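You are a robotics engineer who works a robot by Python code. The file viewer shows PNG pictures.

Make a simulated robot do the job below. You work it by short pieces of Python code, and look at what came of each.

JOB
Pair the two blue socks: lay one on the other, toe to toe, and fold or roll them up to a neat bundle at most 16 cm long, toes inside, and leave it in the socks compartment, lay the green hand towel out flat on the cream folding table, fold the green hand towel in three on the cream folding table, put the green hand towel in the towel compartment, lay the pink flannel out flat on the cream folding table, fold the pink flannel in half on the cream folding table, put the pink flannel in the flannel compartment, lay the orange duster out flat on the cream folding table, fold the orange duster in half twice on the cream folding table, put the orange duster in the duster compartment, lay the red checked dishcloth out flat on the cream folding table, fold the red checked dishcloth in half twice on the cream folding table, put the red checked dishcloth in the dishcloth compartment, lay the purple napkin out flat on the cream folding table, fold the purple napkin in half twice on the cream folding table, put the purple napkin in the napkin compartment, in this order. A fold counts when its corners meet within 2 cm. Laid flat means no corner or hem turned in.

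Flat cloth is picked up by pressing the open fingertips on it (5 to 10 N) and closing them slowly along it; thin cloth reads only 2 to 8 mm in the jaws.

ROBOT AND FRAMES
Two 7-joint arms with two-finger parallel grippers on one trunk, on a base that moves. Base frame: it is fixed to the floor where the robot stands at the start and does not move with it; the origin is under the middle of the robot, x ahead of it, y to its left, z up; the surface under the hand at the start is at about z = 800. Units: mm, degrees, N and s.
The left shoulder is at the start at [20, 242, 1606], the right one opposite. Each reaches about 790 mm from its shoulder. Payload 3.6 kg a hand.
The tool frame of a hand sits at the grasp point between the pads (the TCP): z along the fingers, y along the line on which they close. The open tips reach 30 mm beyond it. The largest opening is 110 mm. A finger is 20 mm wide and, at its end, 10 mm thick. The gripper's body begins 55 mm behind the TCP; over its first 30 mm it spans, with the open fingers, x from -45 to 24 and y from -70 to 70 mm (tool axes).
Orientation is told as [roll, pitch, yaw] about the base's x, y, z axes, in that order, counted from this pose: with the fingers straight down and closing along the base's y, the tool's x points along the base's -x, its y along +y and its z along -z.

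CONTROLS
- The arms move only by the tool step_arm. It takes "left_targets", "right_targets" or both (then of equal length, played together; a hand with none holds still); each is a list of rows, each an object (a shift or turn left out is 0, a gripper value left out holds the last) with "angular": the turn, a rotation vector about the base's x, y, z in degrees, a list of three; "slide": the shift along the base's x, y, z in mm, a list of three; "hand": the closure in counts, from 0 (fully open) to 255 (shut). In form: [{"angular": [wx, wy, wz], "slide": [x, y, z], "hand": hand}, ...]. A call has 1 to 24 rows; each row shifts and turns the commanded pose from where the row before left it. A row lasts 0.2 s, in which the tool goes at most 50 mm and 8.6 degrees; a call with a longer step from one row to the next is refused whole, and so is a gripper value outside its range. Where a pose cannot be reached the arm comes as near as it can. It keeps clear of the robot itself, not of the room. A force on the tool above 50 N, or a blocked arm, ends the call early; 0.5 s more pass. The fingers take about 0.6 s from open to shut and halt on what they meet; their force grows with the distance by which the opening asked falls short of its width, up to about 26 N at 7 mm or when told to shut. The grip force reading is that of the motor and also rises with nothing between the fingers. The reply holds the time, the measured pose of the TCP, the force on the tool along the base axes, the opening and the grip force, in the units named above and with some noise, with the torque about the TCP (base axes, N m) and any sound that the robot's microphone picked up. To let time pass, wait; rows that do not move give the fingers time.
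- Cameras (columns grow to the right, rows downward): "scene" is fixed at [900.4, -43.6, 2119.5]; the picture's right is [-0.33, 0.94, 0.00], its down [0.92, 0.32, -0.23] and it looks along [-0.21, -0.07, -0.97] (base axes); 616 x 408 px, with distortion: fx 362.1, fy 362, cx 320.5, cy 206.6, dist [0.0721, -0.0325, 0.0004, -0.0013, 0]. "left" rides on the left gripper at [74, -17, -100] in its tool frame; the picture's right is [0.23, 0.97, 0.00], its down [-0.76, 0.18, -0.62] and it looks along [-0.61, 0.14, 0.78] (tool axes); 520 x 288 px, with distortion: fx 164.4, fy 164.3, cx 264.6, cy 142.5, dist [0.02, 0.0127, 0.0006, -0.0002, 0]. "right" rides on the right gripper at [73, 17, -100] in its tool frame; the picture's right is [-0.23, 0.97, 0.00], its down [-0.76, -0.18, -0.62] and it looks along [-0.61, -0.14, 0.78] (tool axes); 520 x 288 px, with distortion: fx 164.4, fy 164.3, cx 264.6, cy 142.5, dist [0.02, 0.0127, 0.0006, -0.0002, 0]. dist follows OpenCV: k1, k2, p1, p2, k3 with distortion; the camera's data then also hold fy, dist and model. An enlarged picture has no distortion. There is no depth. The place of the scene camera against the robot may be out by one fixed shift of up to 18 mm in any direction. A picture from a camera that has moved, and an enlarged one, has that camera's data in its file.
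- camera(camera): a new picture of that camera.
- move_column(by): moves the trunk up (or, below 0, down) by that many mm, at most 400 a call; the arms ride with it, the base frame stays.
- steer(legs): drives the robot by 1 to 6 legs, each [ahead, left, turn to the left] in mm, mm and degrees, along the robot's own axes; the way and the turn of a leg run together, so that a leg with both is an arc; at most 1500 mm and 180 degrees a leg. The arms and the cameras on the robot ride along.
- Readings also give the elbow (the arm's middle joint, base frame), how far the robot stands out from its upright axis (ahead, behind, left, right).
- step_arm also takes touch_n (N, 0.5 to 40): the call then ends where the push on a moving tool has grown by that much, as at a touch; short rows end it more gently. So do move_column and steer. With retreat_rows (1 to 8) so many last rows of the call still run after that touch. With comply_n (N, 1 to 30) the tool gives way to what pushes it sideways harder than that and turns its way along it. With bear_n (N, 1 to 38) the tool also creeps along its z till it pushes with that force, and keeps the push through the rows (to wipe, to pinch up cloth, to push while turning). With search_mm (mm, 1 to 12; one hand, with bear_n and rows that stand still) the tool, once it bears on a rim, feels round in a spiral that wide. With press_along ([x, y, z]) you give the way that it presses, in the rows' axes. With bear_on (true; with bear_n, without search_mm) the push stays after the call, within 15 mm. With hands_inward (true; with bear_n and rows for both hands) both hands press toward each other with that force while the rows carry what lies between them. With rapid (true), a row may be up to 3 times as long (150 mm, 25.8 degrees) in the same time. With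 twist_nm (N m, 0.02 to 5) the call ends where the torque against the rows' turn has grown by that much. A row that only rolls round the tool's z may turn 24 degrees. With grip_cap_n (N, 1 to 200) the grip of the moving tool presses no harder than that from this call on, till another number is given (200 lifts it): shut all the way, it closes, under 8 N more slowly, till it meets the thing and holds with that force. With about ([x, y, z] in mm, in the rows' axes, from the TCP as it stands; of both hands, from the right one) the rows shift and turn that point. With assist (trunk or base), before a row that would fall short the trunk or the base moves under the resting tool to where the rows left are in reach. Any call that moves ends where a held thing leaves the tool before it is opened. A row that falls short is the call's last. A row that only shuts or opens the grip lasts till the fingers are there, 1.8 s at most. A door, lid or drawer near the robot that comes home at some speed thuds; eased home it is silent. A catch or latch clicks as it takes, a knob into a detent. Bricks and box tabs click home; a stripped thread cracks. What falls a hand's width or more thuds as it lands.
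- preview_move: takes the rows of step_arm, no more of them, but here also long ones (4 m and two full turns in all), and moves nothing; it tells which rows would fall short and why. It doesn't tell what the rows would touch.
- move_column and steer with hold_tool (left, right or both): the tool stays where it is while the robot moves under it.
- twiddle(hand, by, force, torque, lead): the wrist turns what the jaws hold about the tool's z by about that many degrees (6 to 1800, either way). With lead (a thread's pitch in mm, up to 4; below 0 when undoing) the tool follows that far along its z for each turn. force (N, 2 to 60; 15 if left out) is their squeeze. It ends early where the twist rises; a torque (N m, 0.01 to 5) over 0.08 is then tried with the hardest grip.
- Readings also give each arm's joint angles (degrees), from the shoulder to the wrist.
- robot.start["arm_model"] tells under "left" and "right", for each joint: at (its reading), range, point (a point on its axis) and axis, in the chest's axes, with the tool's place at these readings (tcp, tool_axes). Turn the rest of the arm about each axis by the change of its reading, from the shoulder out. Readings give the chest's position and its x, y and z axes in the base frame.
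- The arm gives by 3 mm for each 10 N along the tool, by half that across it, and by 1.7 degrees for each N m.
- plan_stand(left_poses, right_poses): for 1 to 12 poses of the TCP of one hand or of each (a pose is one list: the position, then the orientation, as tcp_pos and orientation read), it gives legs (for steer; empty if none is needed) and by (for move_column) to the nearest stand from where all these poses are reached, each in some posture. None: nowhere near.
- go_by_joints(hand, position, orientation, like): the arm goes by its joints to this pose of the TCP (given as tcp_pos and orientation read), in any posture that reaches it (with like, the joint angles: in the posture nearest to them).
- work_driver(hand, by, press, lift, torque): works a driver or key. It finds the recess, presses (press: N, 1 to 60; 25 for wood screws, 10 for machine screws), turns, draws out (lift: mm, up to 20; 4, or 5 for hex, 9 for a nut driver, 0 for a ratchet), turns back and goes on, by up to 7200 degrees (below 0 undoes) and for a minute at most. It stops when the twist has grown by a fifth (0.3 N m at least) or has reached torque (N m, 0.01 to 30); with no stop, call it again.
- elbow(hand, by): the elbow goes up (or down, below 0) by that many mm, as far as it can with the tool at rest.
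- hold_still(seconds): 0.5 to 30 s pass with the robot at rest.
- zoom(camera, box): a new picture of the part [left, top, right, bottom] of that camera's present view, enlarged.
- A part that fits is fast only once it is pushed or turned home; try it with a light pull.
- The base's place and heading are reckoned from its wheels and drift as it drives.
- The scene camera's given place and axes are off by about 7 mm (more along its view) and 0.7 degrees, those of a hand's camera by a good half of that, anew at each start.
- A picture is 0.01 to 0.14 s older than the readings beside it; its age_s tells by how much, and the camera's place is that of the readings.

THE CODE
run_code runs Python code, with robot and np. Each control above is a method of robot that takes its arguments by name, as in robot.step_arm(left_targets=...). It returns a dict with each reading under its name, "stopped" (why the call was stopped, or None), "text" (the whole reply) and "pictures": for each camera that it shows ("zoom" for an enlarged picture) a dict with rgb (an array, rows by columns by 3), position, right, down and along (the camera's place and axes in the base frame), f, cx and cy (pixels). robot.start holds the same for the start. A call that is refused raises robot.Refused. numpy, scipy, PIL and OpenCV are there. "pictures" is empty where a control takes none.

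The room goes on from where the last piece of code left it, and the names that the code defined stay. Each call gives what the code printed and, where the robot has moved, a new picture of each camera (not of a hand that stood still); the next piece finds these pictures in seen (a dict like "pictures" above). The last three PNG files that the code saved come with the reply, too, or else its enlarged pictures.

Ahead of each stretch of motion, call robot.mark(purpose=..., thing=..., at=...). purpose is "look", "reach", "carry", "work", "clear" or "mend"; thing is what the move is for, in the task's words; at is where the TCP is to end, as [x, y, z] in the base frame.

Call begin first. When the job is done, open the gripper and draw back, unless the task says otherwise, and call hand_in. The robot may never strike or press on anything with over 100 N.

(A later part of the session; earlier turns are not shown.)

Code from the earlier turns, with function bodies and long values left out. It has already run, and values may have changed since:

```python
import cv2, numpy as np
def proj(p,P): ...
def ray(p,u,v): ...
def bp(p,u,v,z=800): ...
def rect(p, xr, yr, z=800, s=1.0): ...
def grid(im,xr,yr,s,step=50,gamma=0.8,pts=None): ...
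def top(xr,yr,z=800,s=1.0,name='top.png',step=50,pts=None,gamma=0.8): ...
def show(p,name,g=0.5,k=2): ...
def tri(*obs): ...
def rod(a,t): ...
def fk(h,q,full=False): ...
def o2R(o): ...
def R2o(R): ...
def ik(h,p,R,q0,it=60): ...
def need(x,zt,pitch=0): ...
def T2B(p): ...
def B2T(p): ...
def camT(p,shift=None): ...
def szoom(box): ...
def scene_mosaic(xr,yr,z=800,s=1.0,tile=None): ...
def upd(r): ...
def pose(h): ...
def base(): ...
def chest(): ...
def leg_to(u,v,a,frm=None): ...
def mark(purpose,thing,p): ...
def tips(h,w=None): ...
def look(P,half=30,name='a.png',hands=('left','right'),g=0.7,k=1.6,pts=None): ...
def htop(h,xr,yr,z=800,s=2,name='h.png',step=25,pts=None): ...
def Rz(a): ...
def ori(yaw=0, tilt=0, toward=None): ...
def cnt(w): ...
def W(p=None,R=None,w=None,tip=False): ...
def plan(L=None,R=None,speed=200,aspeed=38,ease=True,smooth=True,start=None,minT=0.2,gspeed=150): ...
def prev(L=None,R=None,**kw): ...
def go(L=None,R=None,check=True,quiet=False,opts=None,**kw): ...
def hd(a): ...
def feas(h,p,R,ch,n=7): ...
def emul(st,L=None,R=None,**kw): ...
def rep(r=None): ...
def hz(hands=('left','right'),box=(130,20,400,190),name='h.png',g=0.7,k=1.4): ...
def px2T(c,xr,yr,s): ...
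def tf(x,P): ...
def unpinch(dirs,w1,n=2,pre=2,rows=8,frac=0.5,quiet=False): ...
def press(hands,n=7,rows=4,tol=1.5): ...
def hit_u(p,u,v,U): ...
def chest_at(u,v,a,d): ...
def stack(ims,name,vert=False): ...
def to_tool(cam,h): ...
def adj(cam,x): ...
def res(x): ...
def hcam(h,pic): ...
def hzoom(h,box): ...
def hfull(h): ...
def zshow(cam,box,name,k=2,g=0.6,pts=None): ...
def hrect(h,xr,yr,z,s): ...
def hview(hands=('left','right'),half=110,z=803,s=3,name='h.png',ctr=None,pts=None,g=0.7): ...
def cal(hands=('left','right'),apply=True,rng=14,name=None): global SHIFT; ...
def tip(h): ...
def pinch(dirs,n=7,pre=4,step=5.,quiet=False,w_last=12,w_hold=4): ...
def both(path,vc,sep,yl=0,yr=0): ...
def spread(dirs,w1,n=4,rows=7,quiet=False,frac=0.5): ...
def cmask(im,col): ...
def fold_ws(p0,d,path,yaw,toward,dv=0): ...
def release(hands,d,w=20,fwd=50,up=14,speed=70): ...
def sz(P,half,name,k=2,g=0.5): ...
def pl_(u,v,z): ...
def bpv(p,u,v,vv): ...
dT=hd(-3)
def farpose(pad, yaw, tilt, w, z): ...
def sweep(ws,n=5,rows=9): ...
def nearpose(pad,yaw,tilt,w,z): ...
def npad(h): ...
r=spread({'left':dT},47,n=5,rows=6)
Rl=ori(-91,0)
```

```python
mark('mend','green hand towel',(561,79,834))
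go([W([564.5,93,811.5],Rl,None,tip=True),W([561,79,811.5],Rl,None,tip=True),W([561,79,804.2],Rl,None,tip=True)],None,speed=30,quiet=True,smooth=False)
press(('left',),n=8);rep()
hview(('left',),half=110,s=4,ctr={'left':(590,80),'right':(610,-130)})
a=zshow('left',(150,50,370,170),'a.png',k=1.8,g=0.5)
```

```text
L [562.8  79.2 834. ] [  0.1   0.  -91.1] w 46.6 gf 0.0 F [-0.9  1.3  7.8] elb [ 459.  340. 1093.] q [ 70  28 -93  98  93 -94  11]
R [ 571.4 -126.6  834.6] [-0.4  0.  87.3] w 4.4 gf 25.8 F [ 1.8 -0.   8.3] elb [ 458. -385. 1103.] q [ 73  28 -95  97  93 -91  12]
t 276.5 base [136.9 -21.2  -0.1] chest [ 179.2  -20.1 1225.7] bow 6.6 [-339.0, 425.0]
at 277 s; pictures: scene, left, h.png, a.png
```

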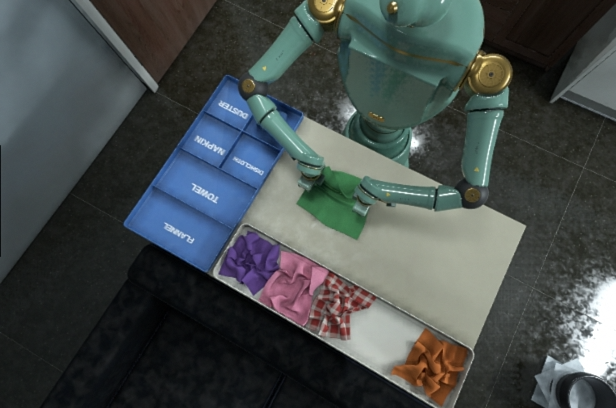

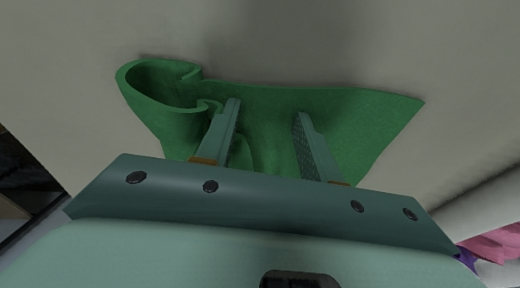

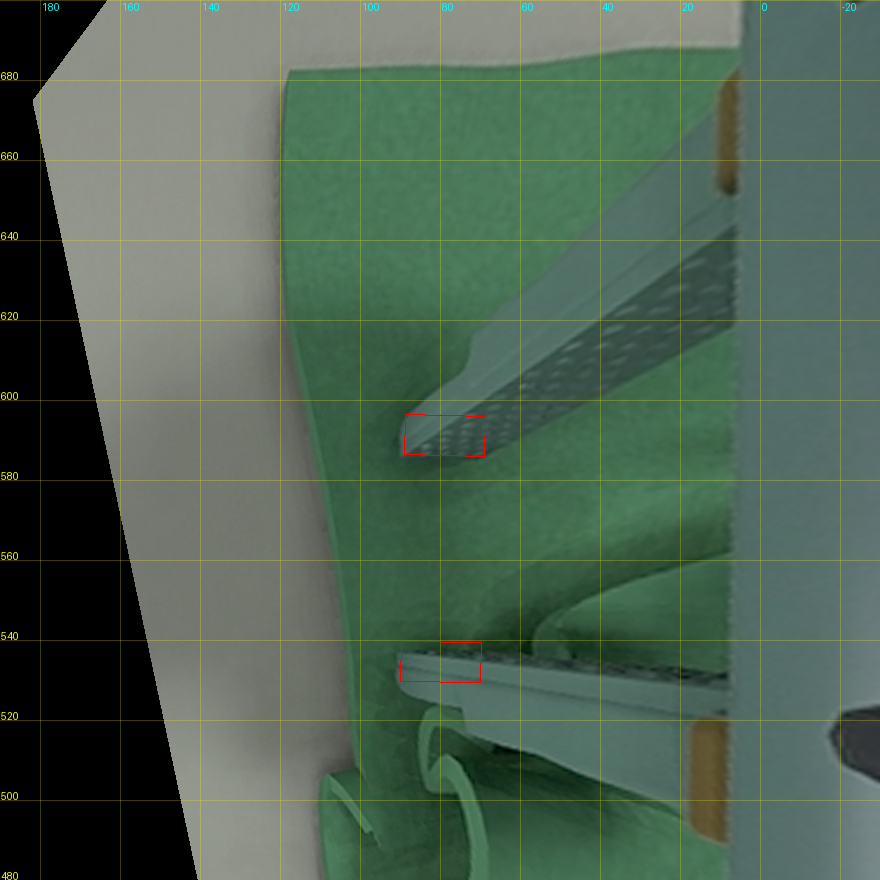

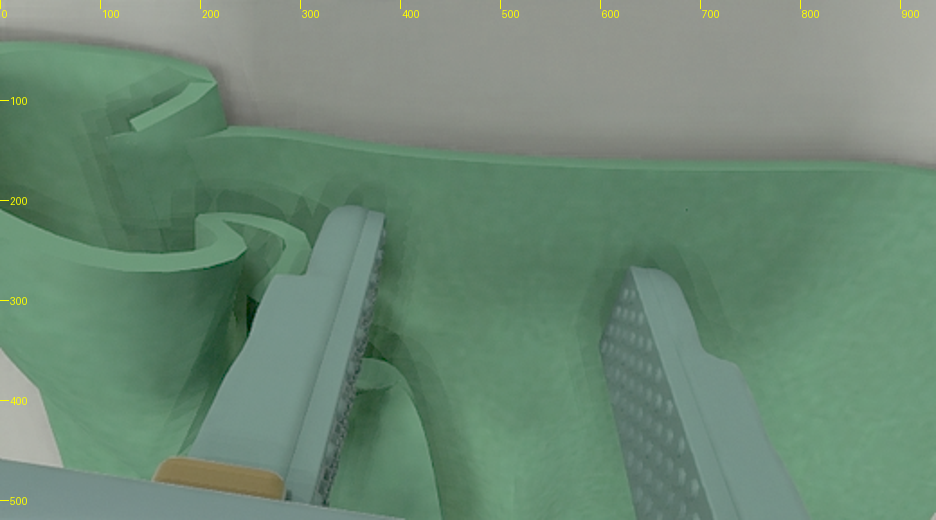

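```python
mark('reach','green hand towel',(542,80,834))
r=pinch({'left':-hd(-1)},n=8.5,pre=1,step=4)
hview(('left',),half=120,s=4,ctr={'left':(560,80),'right':(610,-130)})
a=zshow('left',(150,50,370,170),'a.png',k=1.8,g=0.5)
```

```text
L [542.9  76.  833.5] [  0.4   0.4 -90.7] w 3.8 gf 25.9 F [1.7 1.1 8.6] elb [ 456.  345. 1092.] q [ 70  29 -94 103  91 -95  16]
R [ 571.4 -126.7  834.6] [-0.4  0.  87.4] w 4.4 gf 25.9 F [ 1.4 -0.6  7.5] elb [ 458. -385. 1103.] q [ 73  28 -95  97  93 -91  12]
t 279.4 base [136.9 -21.2  -0.1] chest [ 179.4  -20.1 1225.7] bow 6.6 [-339.0, 425.0]
at 279 s; pictures: scene, left, h.png, a.png
```

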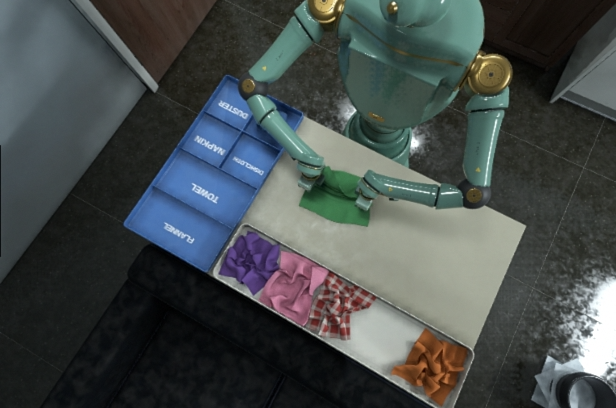

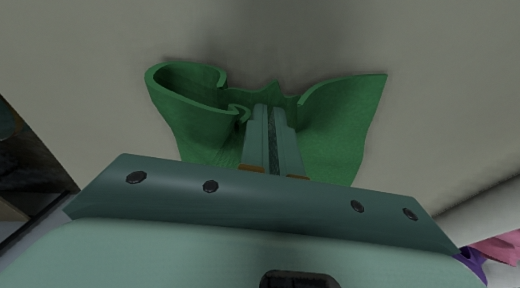

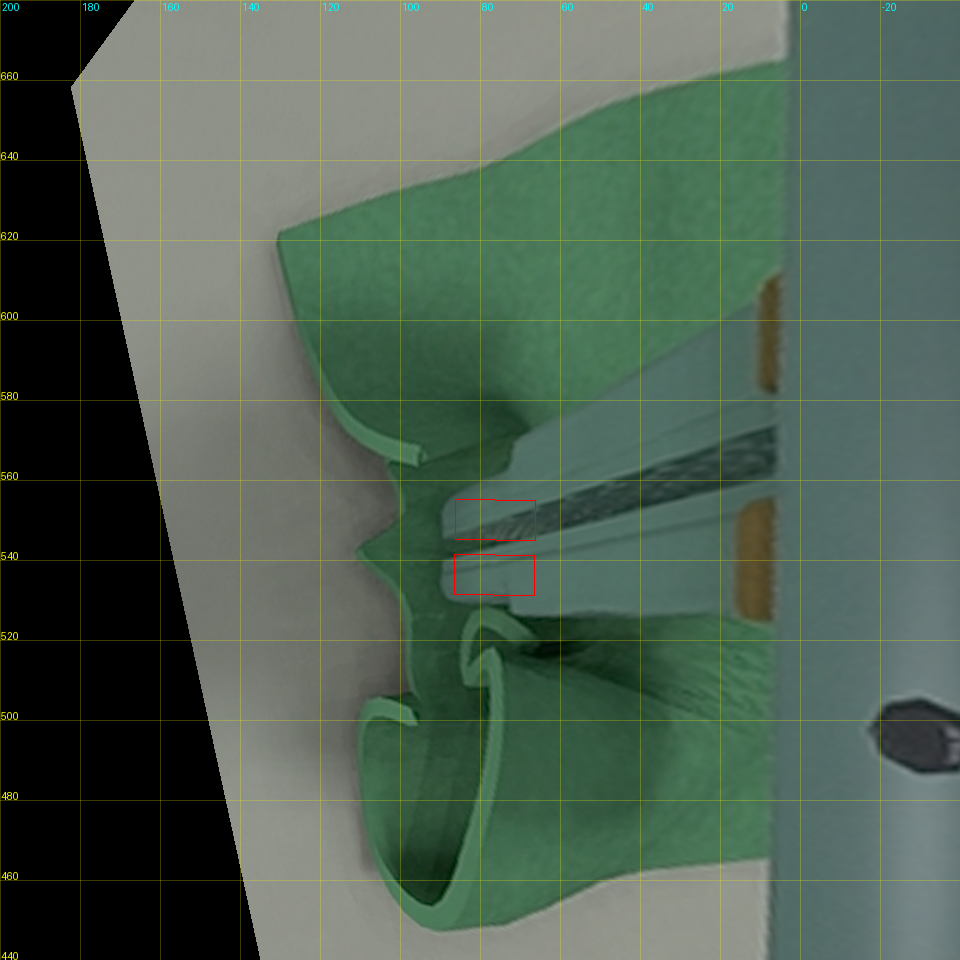

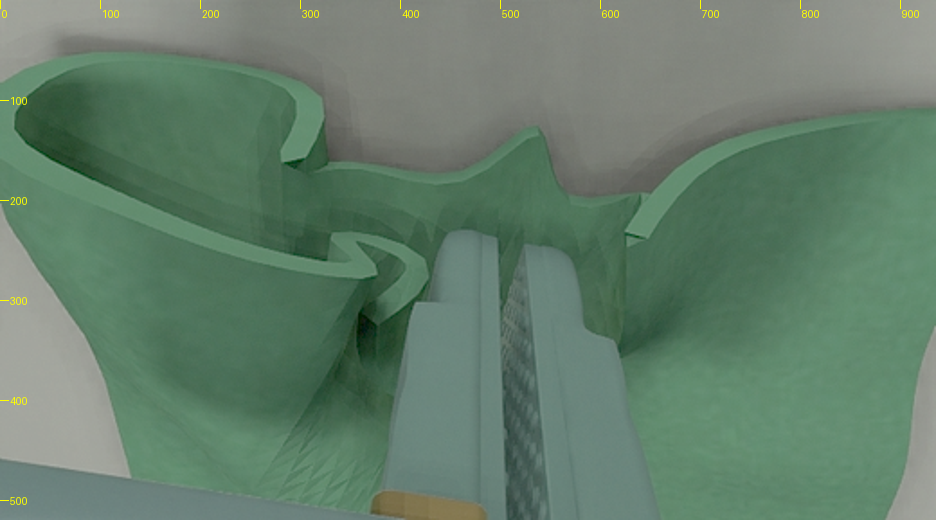

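```python
VC=-24
def two(path,vc,sep,toward=0):
    return [W([u,vc+sep/2,z],ori(-90,t,toward),tip=True) for u,z,t in path],[W([u,vc-sep/2,z],ori(90,t,toward),tip=True) for u,z,t in path]
L,R=two([(552,850,0),(535,950,0),(490,1072,0)],VC,210)
L[0]=W([546,78,850],ori(-90),tip=True);R[0]=W([566,-128,850],ori(89),tip=True)
print(prev(L,R,speed=130))
mark('work','green hand towel',(490,VC+105,1102))
r=go(L,R,speed=130)
hz(name='h.png',box=(60,0,470,260),g=0.6)
c=sz(np.array([490,-20,950.]),50,'c.png',k=1.6,g=0.55)
```

```text
(12, 'every row is in reach')
L [ 489.4   82.4 1098.3] [ -0.3  -0.1 -90.3] w 3.4 gf 26.0 F [ 0.4 -0.7 -0.8] elb [ 467.  374. 1279.] q [ 108   34  -89  125  138 -111   37]
R [ 489.7 -130.1 1098.8] [ 0.2  0.  89.9] w 4.4 gf 26.5 F [ 0.3  2.  -0.2] elb [ 460. -419. 1290.] q [ 111   35  -92  126  138 -108   34]
t 282.2 base [136.9 -21.2  -0.1] chest [ 179.8  -20.1 1227.5] bow 6.6 [-339.0, 425.0]
at 284 s; pictures: scene, right, left, h.png, c.png
```

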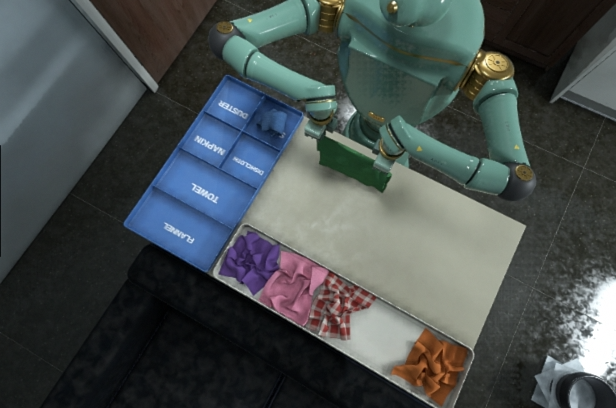

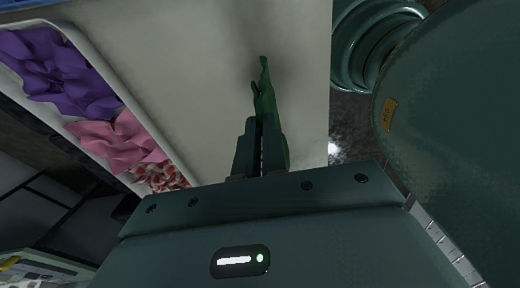

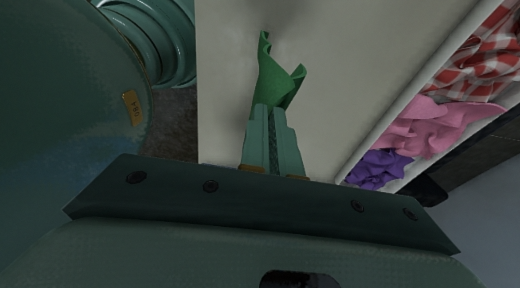

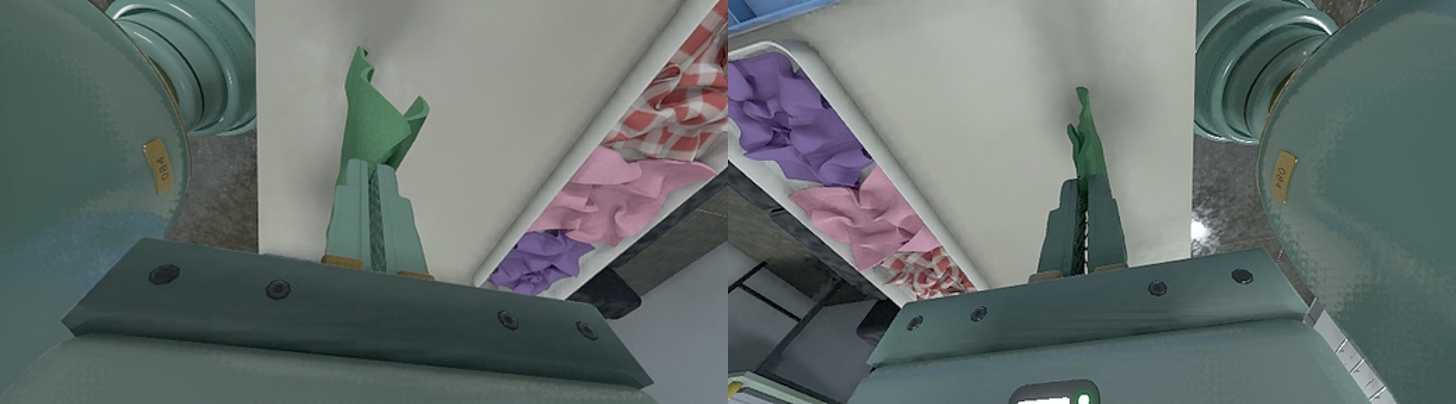

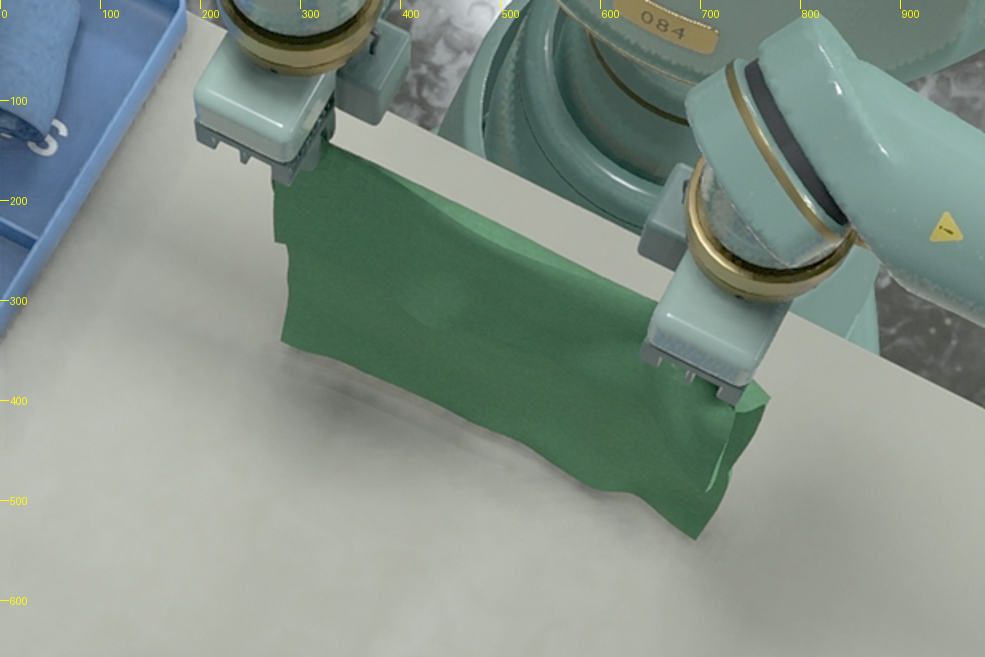

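```python
a=zshow('left',(215,15,335,125),'a.png',k=1.8,g=0.6)
b=zshow('right',(215,40,315,130),'b.png',k=1.8,g=0.5)
c=sz(np.array([490,100,950.]),18,'c.png',k=1.6,g=0.55)
```

```text
at 287 s; pictures: a.png, b.png, c.png
```

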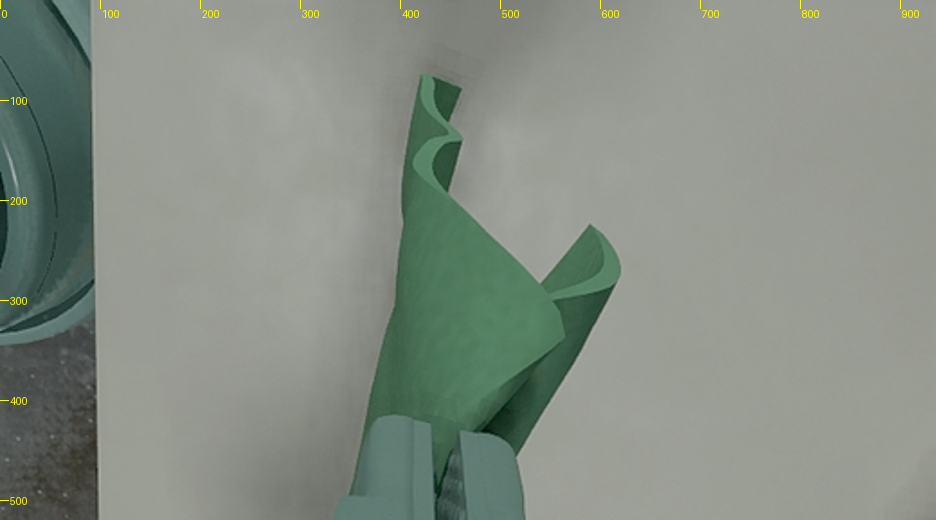

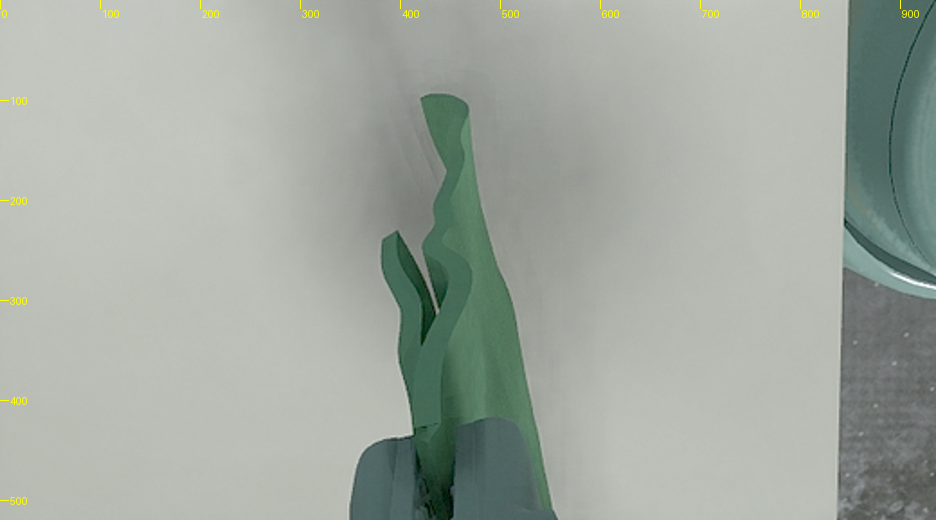

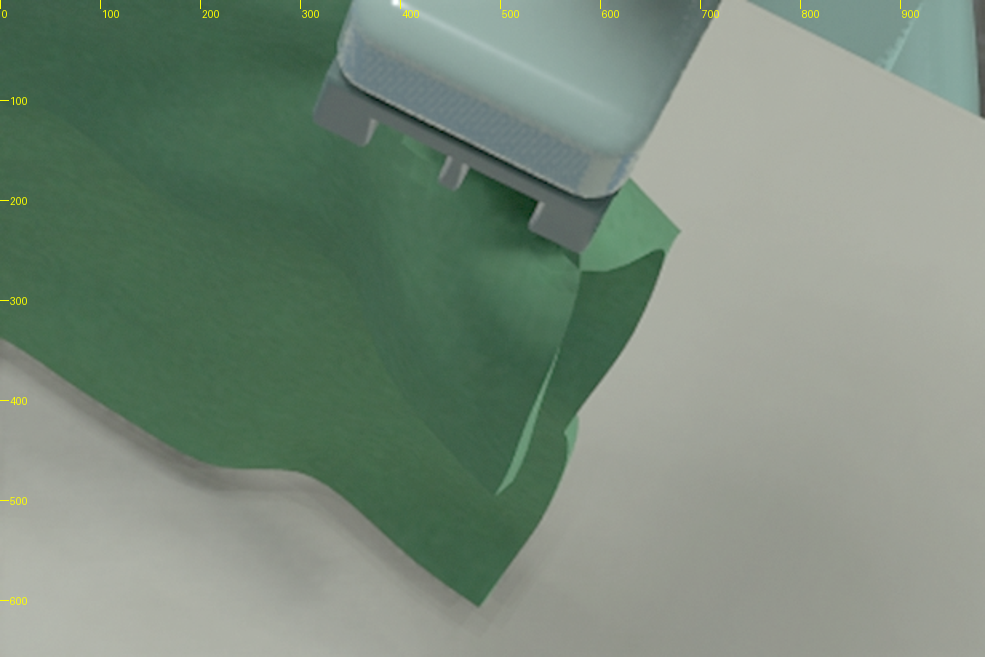

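```python
L,R=two([(494,1050,0),(522,1016,0),(575,962,0),(625,922,0),(650,918,0)],VC,212)
mark('work','green hand towel',(650,VC+106,948))
r=go(L,R,speed=110)
hz(name='h.png',box=(60,0,470,260),g=0.6)
top((440,760),(-220,200),803,2.4,'c.png',step=20)
hview(half=130,s=2.6,ctr={'left':(590,100),'right':(590,-130)},name='a.png')
```

```text
L [646.9  82.6 948.4] [  0.2  -0.2 -90.1] w 3.4 gf 25.7 F [-0.  -0.6  0.7] elb [ 489.  328. 1162.] q [  85   25  -88   87  112 -104    6]
R [ 650.6 -131.2  947.3] [ 0.2  0.  90. ] w 4.4 gf 25.8 F [-0.7  0.3 -0.1] elb [ 491. -369. 1168.] q [  86   25  -90   86  113 -103    4]
t 289.7 base [136.9 -21.2  -0.1] chest [ 180.3  -19.1 1223.2] bow 6.7 [-339.0, 425.0]
at 292 s; pictures: scene, right, left, h.png, c.png, a.png
```

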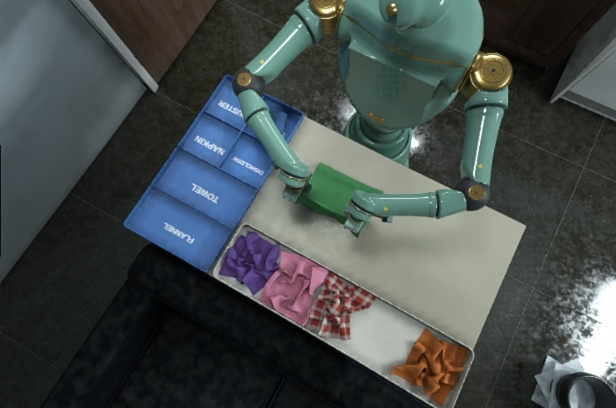

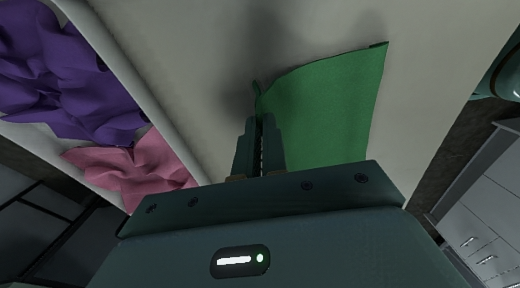

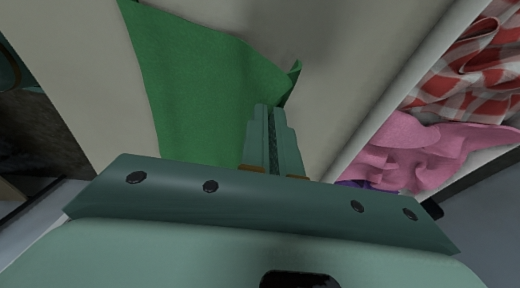

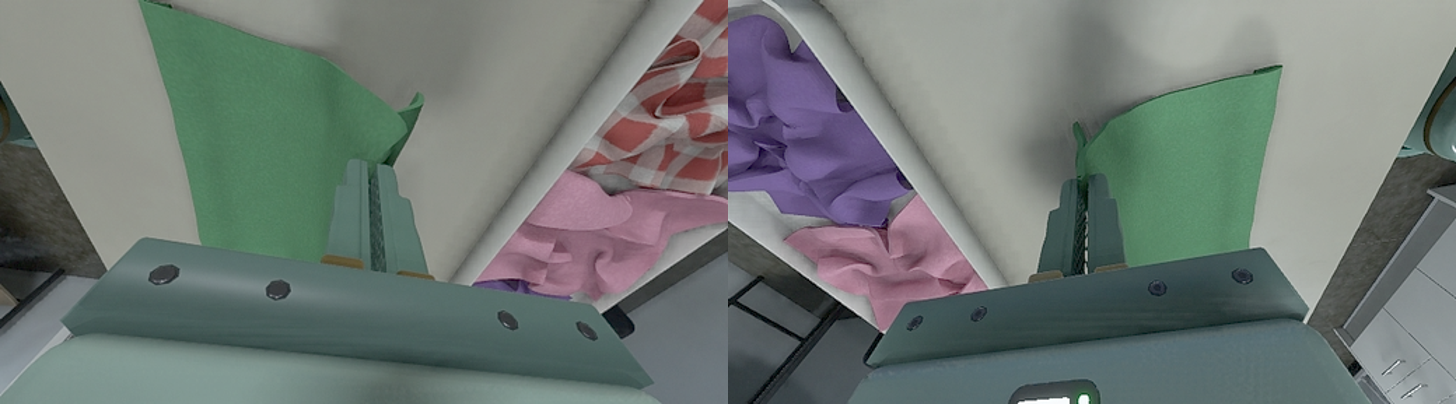

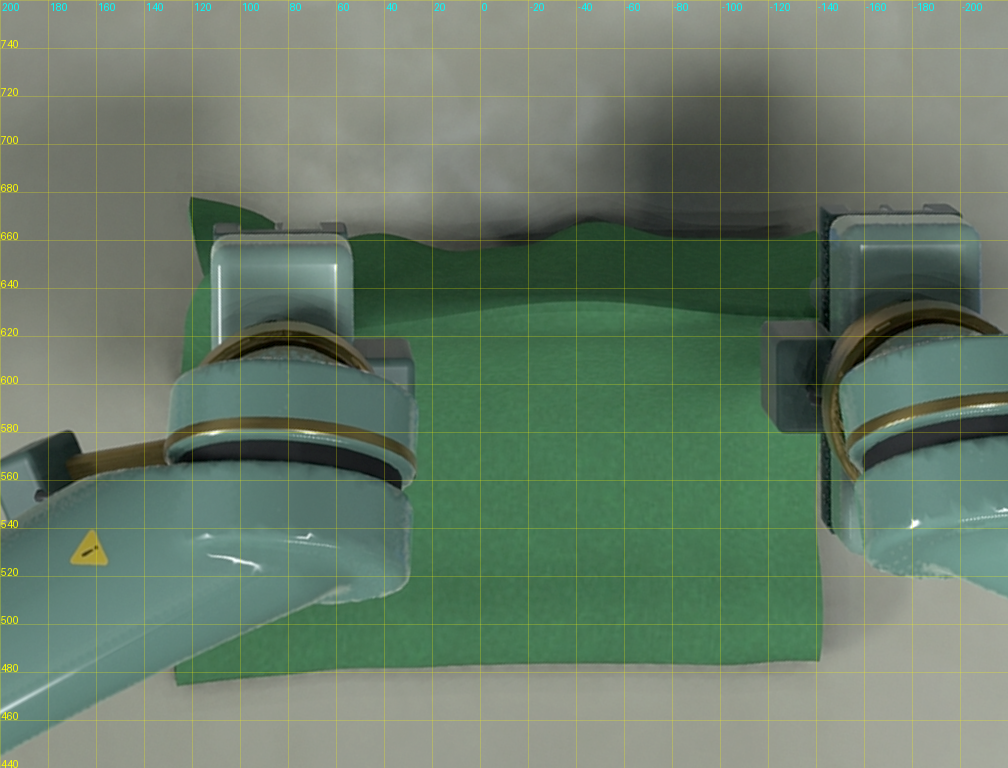

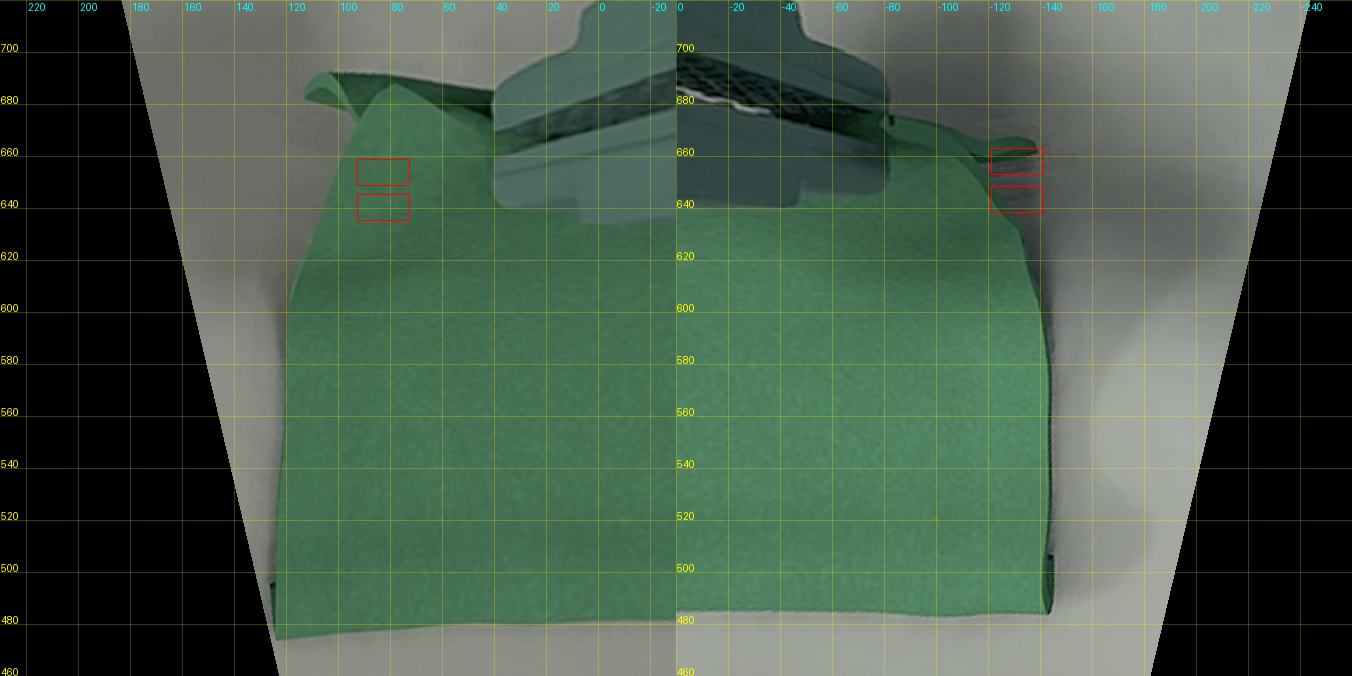

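```python
a=zshow('left',(100,0,180,45),'a.png',k=1.8,g=0.6)
b=zshow('right',(335,20,410,70),'b.png',k=1.8,g=0.5)
c=sz(np.array([485,-10,803.]),30,'c.png',k=1.6,g=0.55)
```

```text
at 292 s; pictures: a.png, b.png, c.png
```

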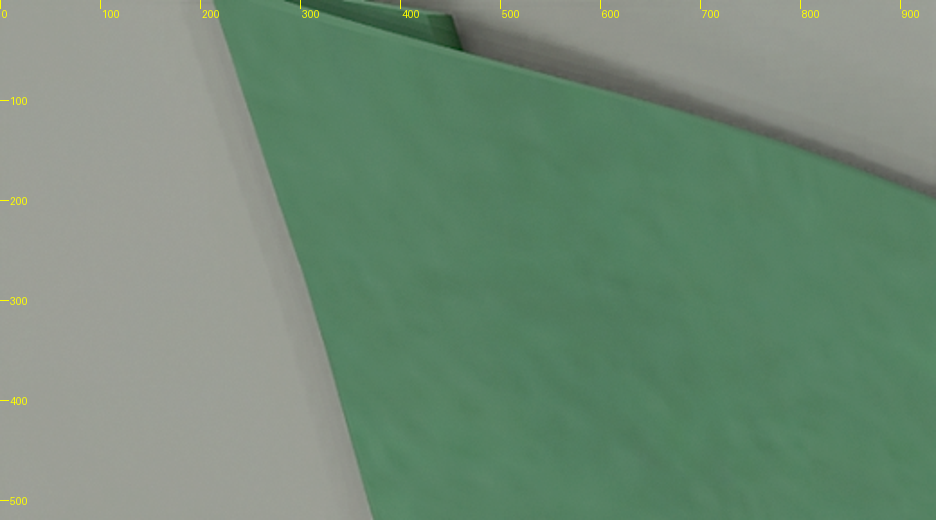

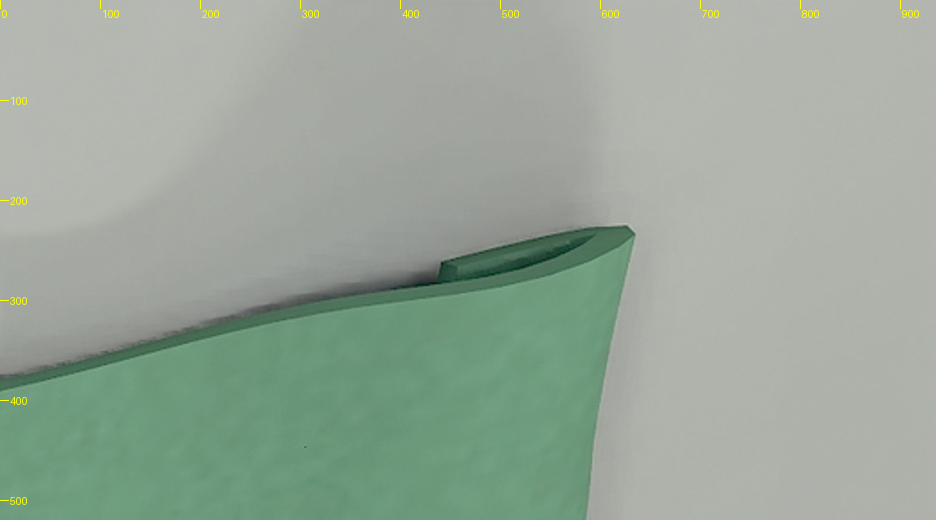

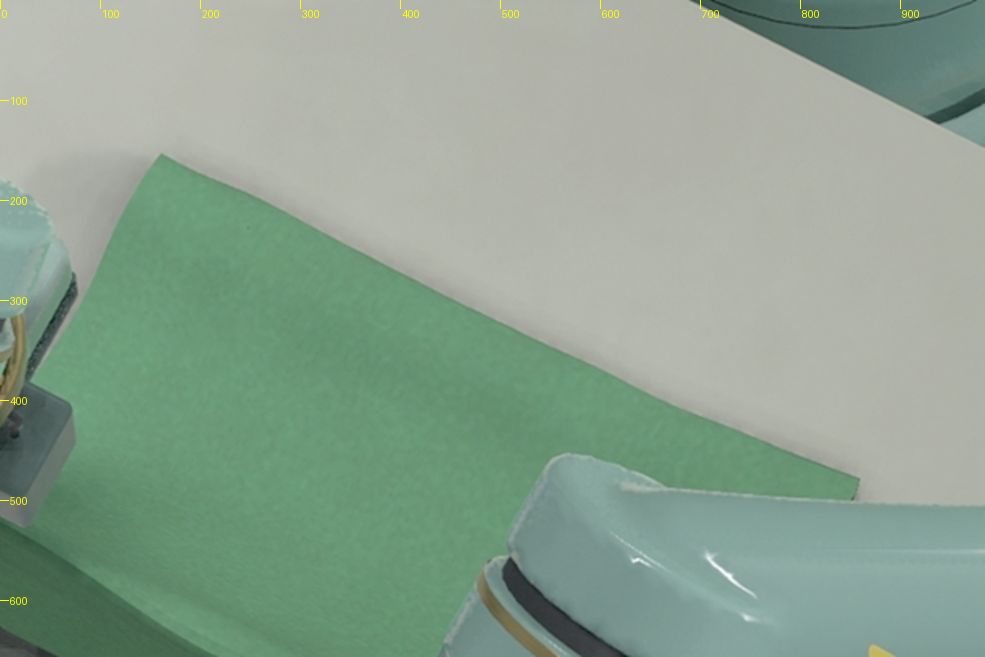

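```python
c0=sz(np.array([490,-20,950.]),50,None,k=1.6,g=0.55)
def bpu(p,u,v,uu):
    d=ray(p,u,v);o=np.asarray(p['position']);return o+d*(uu-o[0])/d[0]
for px in [(282,342),(697,540),(480,425),(275,242),(708,490)]:
    print(px,bpu(c0,*px,485).round(),bpu(c0,*px,490).round(),bpu(c0,*px,495).round())
b=zshow('right',(225,25,405,135),'b.png',k=2,g=0.5)
a=zshow('left',(120,0,330,130),'a.png',k=2,g=0.5)
```

```text
(282, 342) [ 485. -150.  745.] [ 490. -147.  761.] [ 495. -144.  777.]
(697, 540) [485. 126. 770.] [490. 126. 786.] [495. 125. 802.]
(480, 425) [485. -17. 777.] [490. -16. 793.] [495. -15. 809.]
(275, 242) [ 485. -153.  903.] [ 490. -150.  917.] [ 495. -147.  931.]
(708, 490) [485. 117. 861.] [490. 116. 876.] [495. 116. 891.]
at 292 s; pictures: b.png, a.png
```

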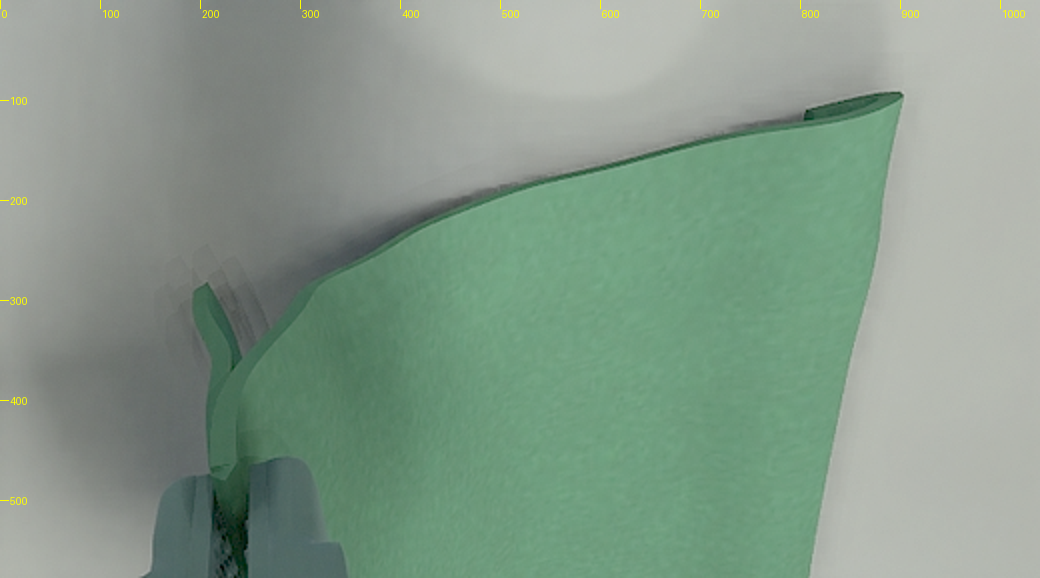

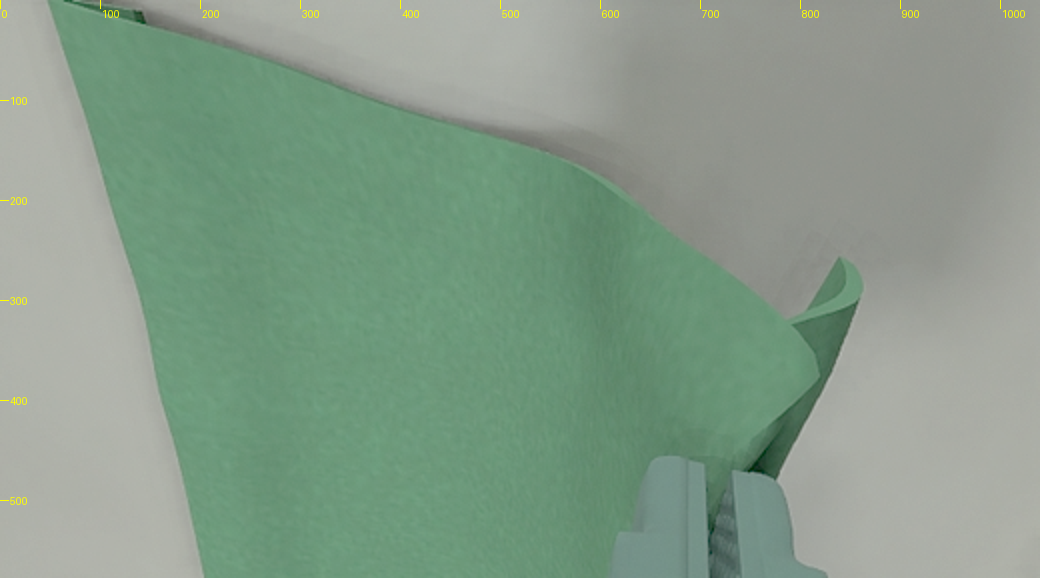

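```python
L,R=two([(590,965,0),(520,1035,0),(470,1094,0)],VC,212)
print(prev(L,R,speed=150))
mark('mend','green hand towel',(470,VC+106,1124))
r=go(L,R,speed=150)
a=zshow('left',(215,15,335,125),'a.png',k=1.4,g=0.6)
b=zshow('right',(215,30,315,130),'b.png',k=1.4,g=0.5)
c=sz(np.array([470,-20,900.]),44,'c.png',k=1.6,g=0.55)
```

```text
(10, 'every row is in reach')
L [ 472.7   81.4 1123.7] [ -0.    0.2 -89.5] w 3.4 gf 25.8 F [ 0.6  0.6 -0.3] elb [ 463.  369. 1306.] q [ 113   34  -88  127  143 -110   40]
R [ 469.5 -129.3 1124.9] [-0.4  0.3 89.8] w 4.4 gf 26.4 F [-0.5 -0.3 -0.1] elb [ 457. -415. 1311.] q [ 115   35  -90  128  143 -109   38]
t 294.8 base [136.9 -21.2  -0.1] chest [ 179.4  -19.3 1224.9] bow 6.6 [-339.0, 425.0]
at 296 s; pictures: scene, right, left, a.png, b.png, c.png
```

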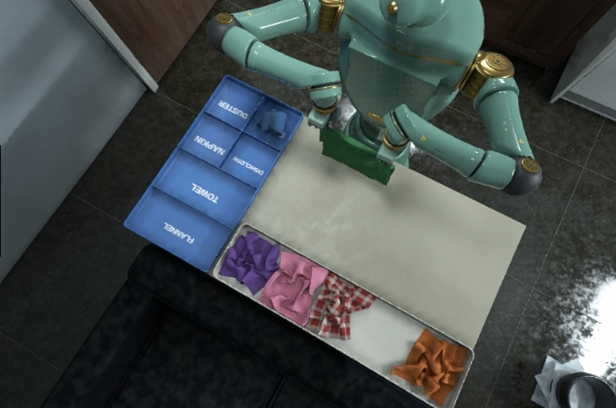

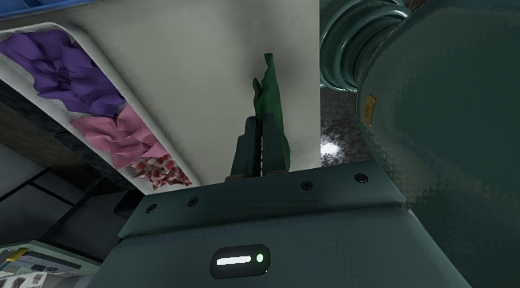

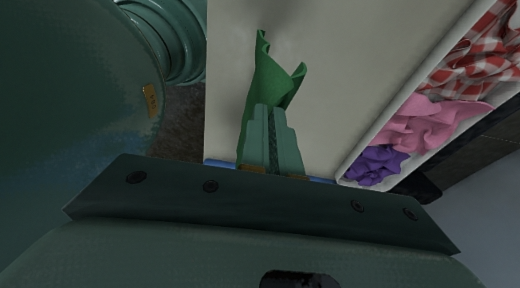

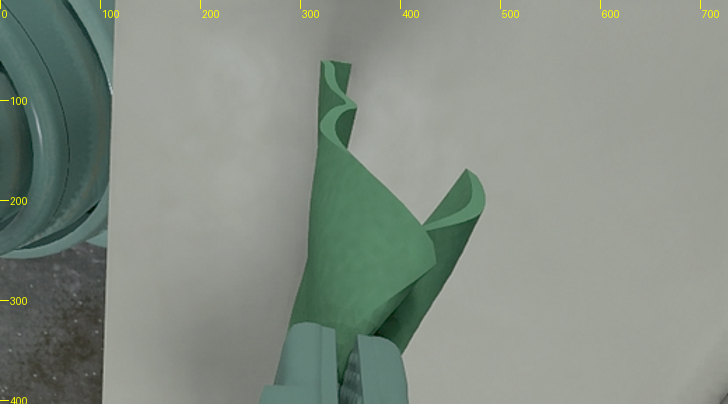

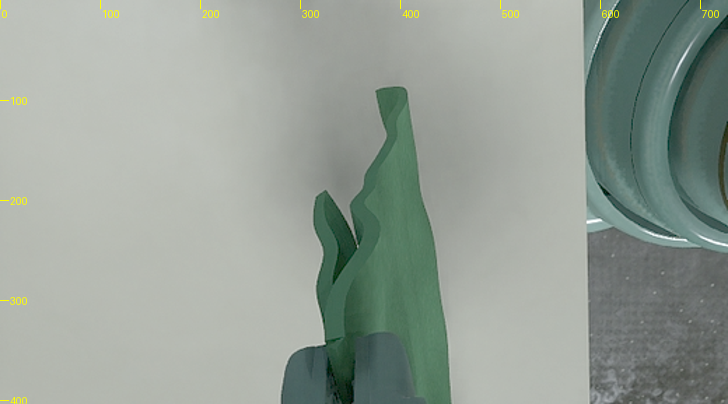

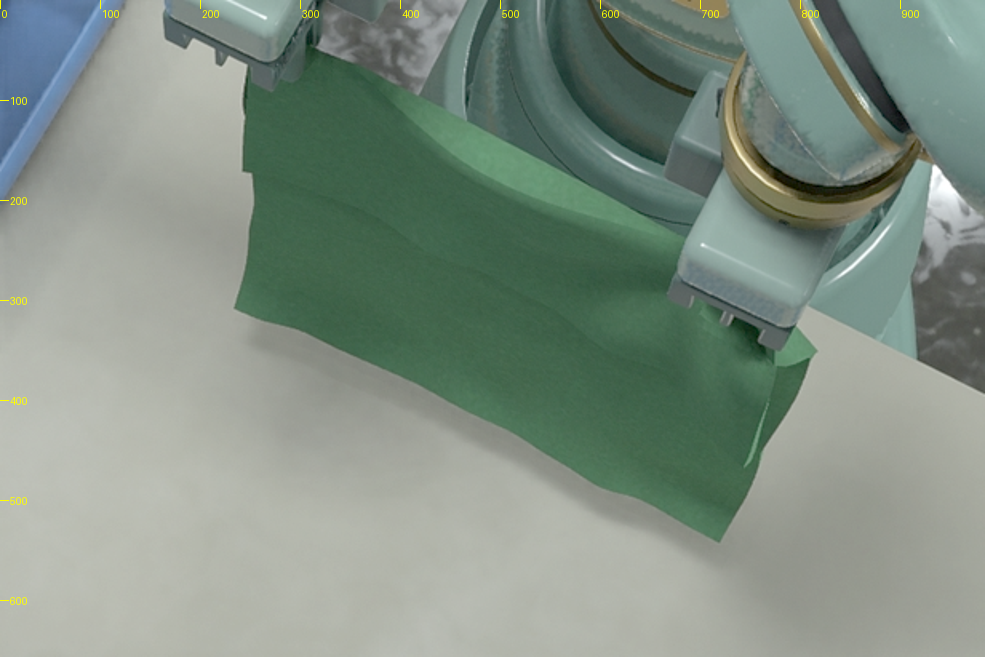

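```python
mark('mend','green hand towel',(322,VC+106,1124))
r=upd(robot.steer(legs=[leg_to(-8,-21,0)]));rep(r)
L,R=two([(326,1040,0)],VC,212)
print(prev(L,R,speed=150))
a=zshow('left',(160,0,380,135),'a.png',k=1.4,g=0.6)
b=zshow('right',(160,0,380,135),'b.png',k=1.4,g=0.5)
```

```text
L [ 324.4   81.8 1123.3] [ -0.2   0.2 -89.6] w 3.4 gf 25.9 F [-0.  -0.6  0.3] elb [ 317.  372. 1300.] q [ 113   34  -88  127  143 -110   40]
R [ 322.2 -129.3 1125.4] [-0.4  0.3 89.9] w 4.4 gf 26.1 F [0.1 0.1 0.3] elb [ 304. -413. 1310.] q [ 115   35  -90  128  143 -109   38]
t 299.0 base [-10.3 -20.8  -0.3] chest [  32.2  -18.5 1225. ] bow 6.6 [-339.0, 424.0]
(3, 'every row is in reach')
at 301 s; pictures: scene, right, left, a.png, b.png
```

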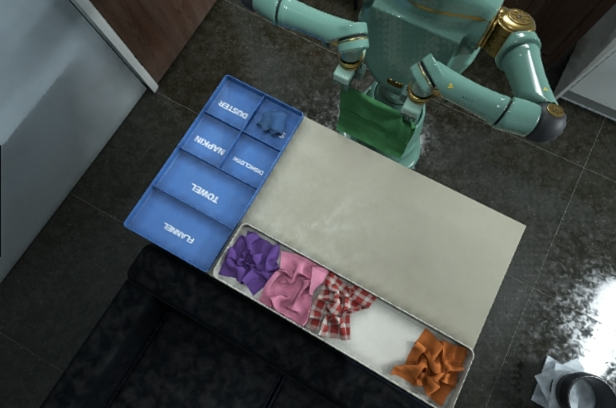

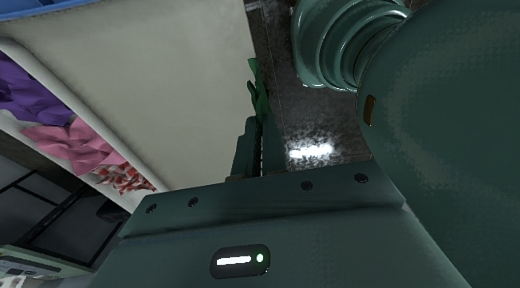

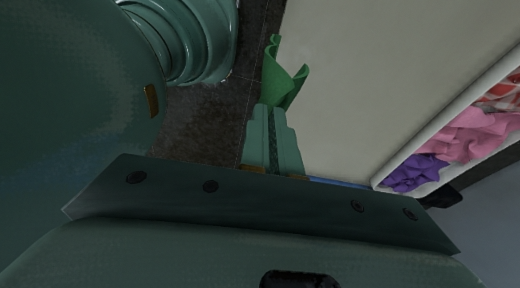

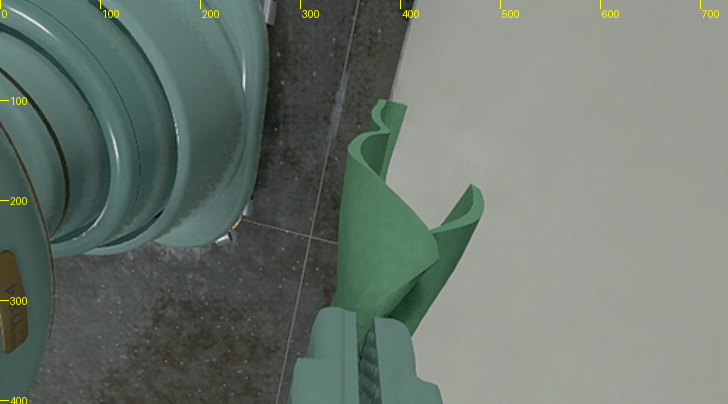

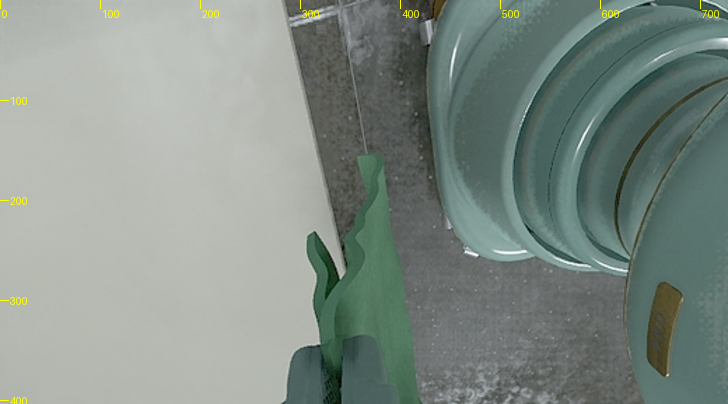

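```python
L,R=two([(300,1078,0),(300,1030,0),(335,1000,0),(420,960,0),(510,930,0),(572,922,0)],VC,212)
print(prev(L,R,speed=110))
mark('work','green hand towel',(572,VC+106,952))
r=go(L,R,speed=[70,110,110,130,130,110])
hz(name='h.png',box=(60,0,470,260),g=0.6)
top((340,660),(-220,200),803,2.4,'c.png',step=20)
hview(half=130,s=2.6,ctr={'left':(490,100),'right':(490,-130)},name='a.png')
```

```text
(19, 'every row is in reach')
L [570.5  82.6 951.5] [  0.1   0.1 -90.1] w 3.4 gf 26.3 F [-0.6 -1.1 -0.5] elb [ 352.  275. 1162.] q [  85   15  -85   62  112 -105  -10]
R [ 570.4 -129.8  952.4] [ 0.3  0.  89.8] w 4.4 gf 25.8 F [-0.7  0.7 -0.2] elb [ 353. -320. 1170.] q [  86   16  -87   62  114 -104  -11]
t 309.7 base [-10.2 -20.8  -0.3] chest [  31.9  -18.6 1224.8] bow 6.6 [-339.0, 424.0]
at 311 s; pictures: scene, right, left, h.png, c.png, a.png
```

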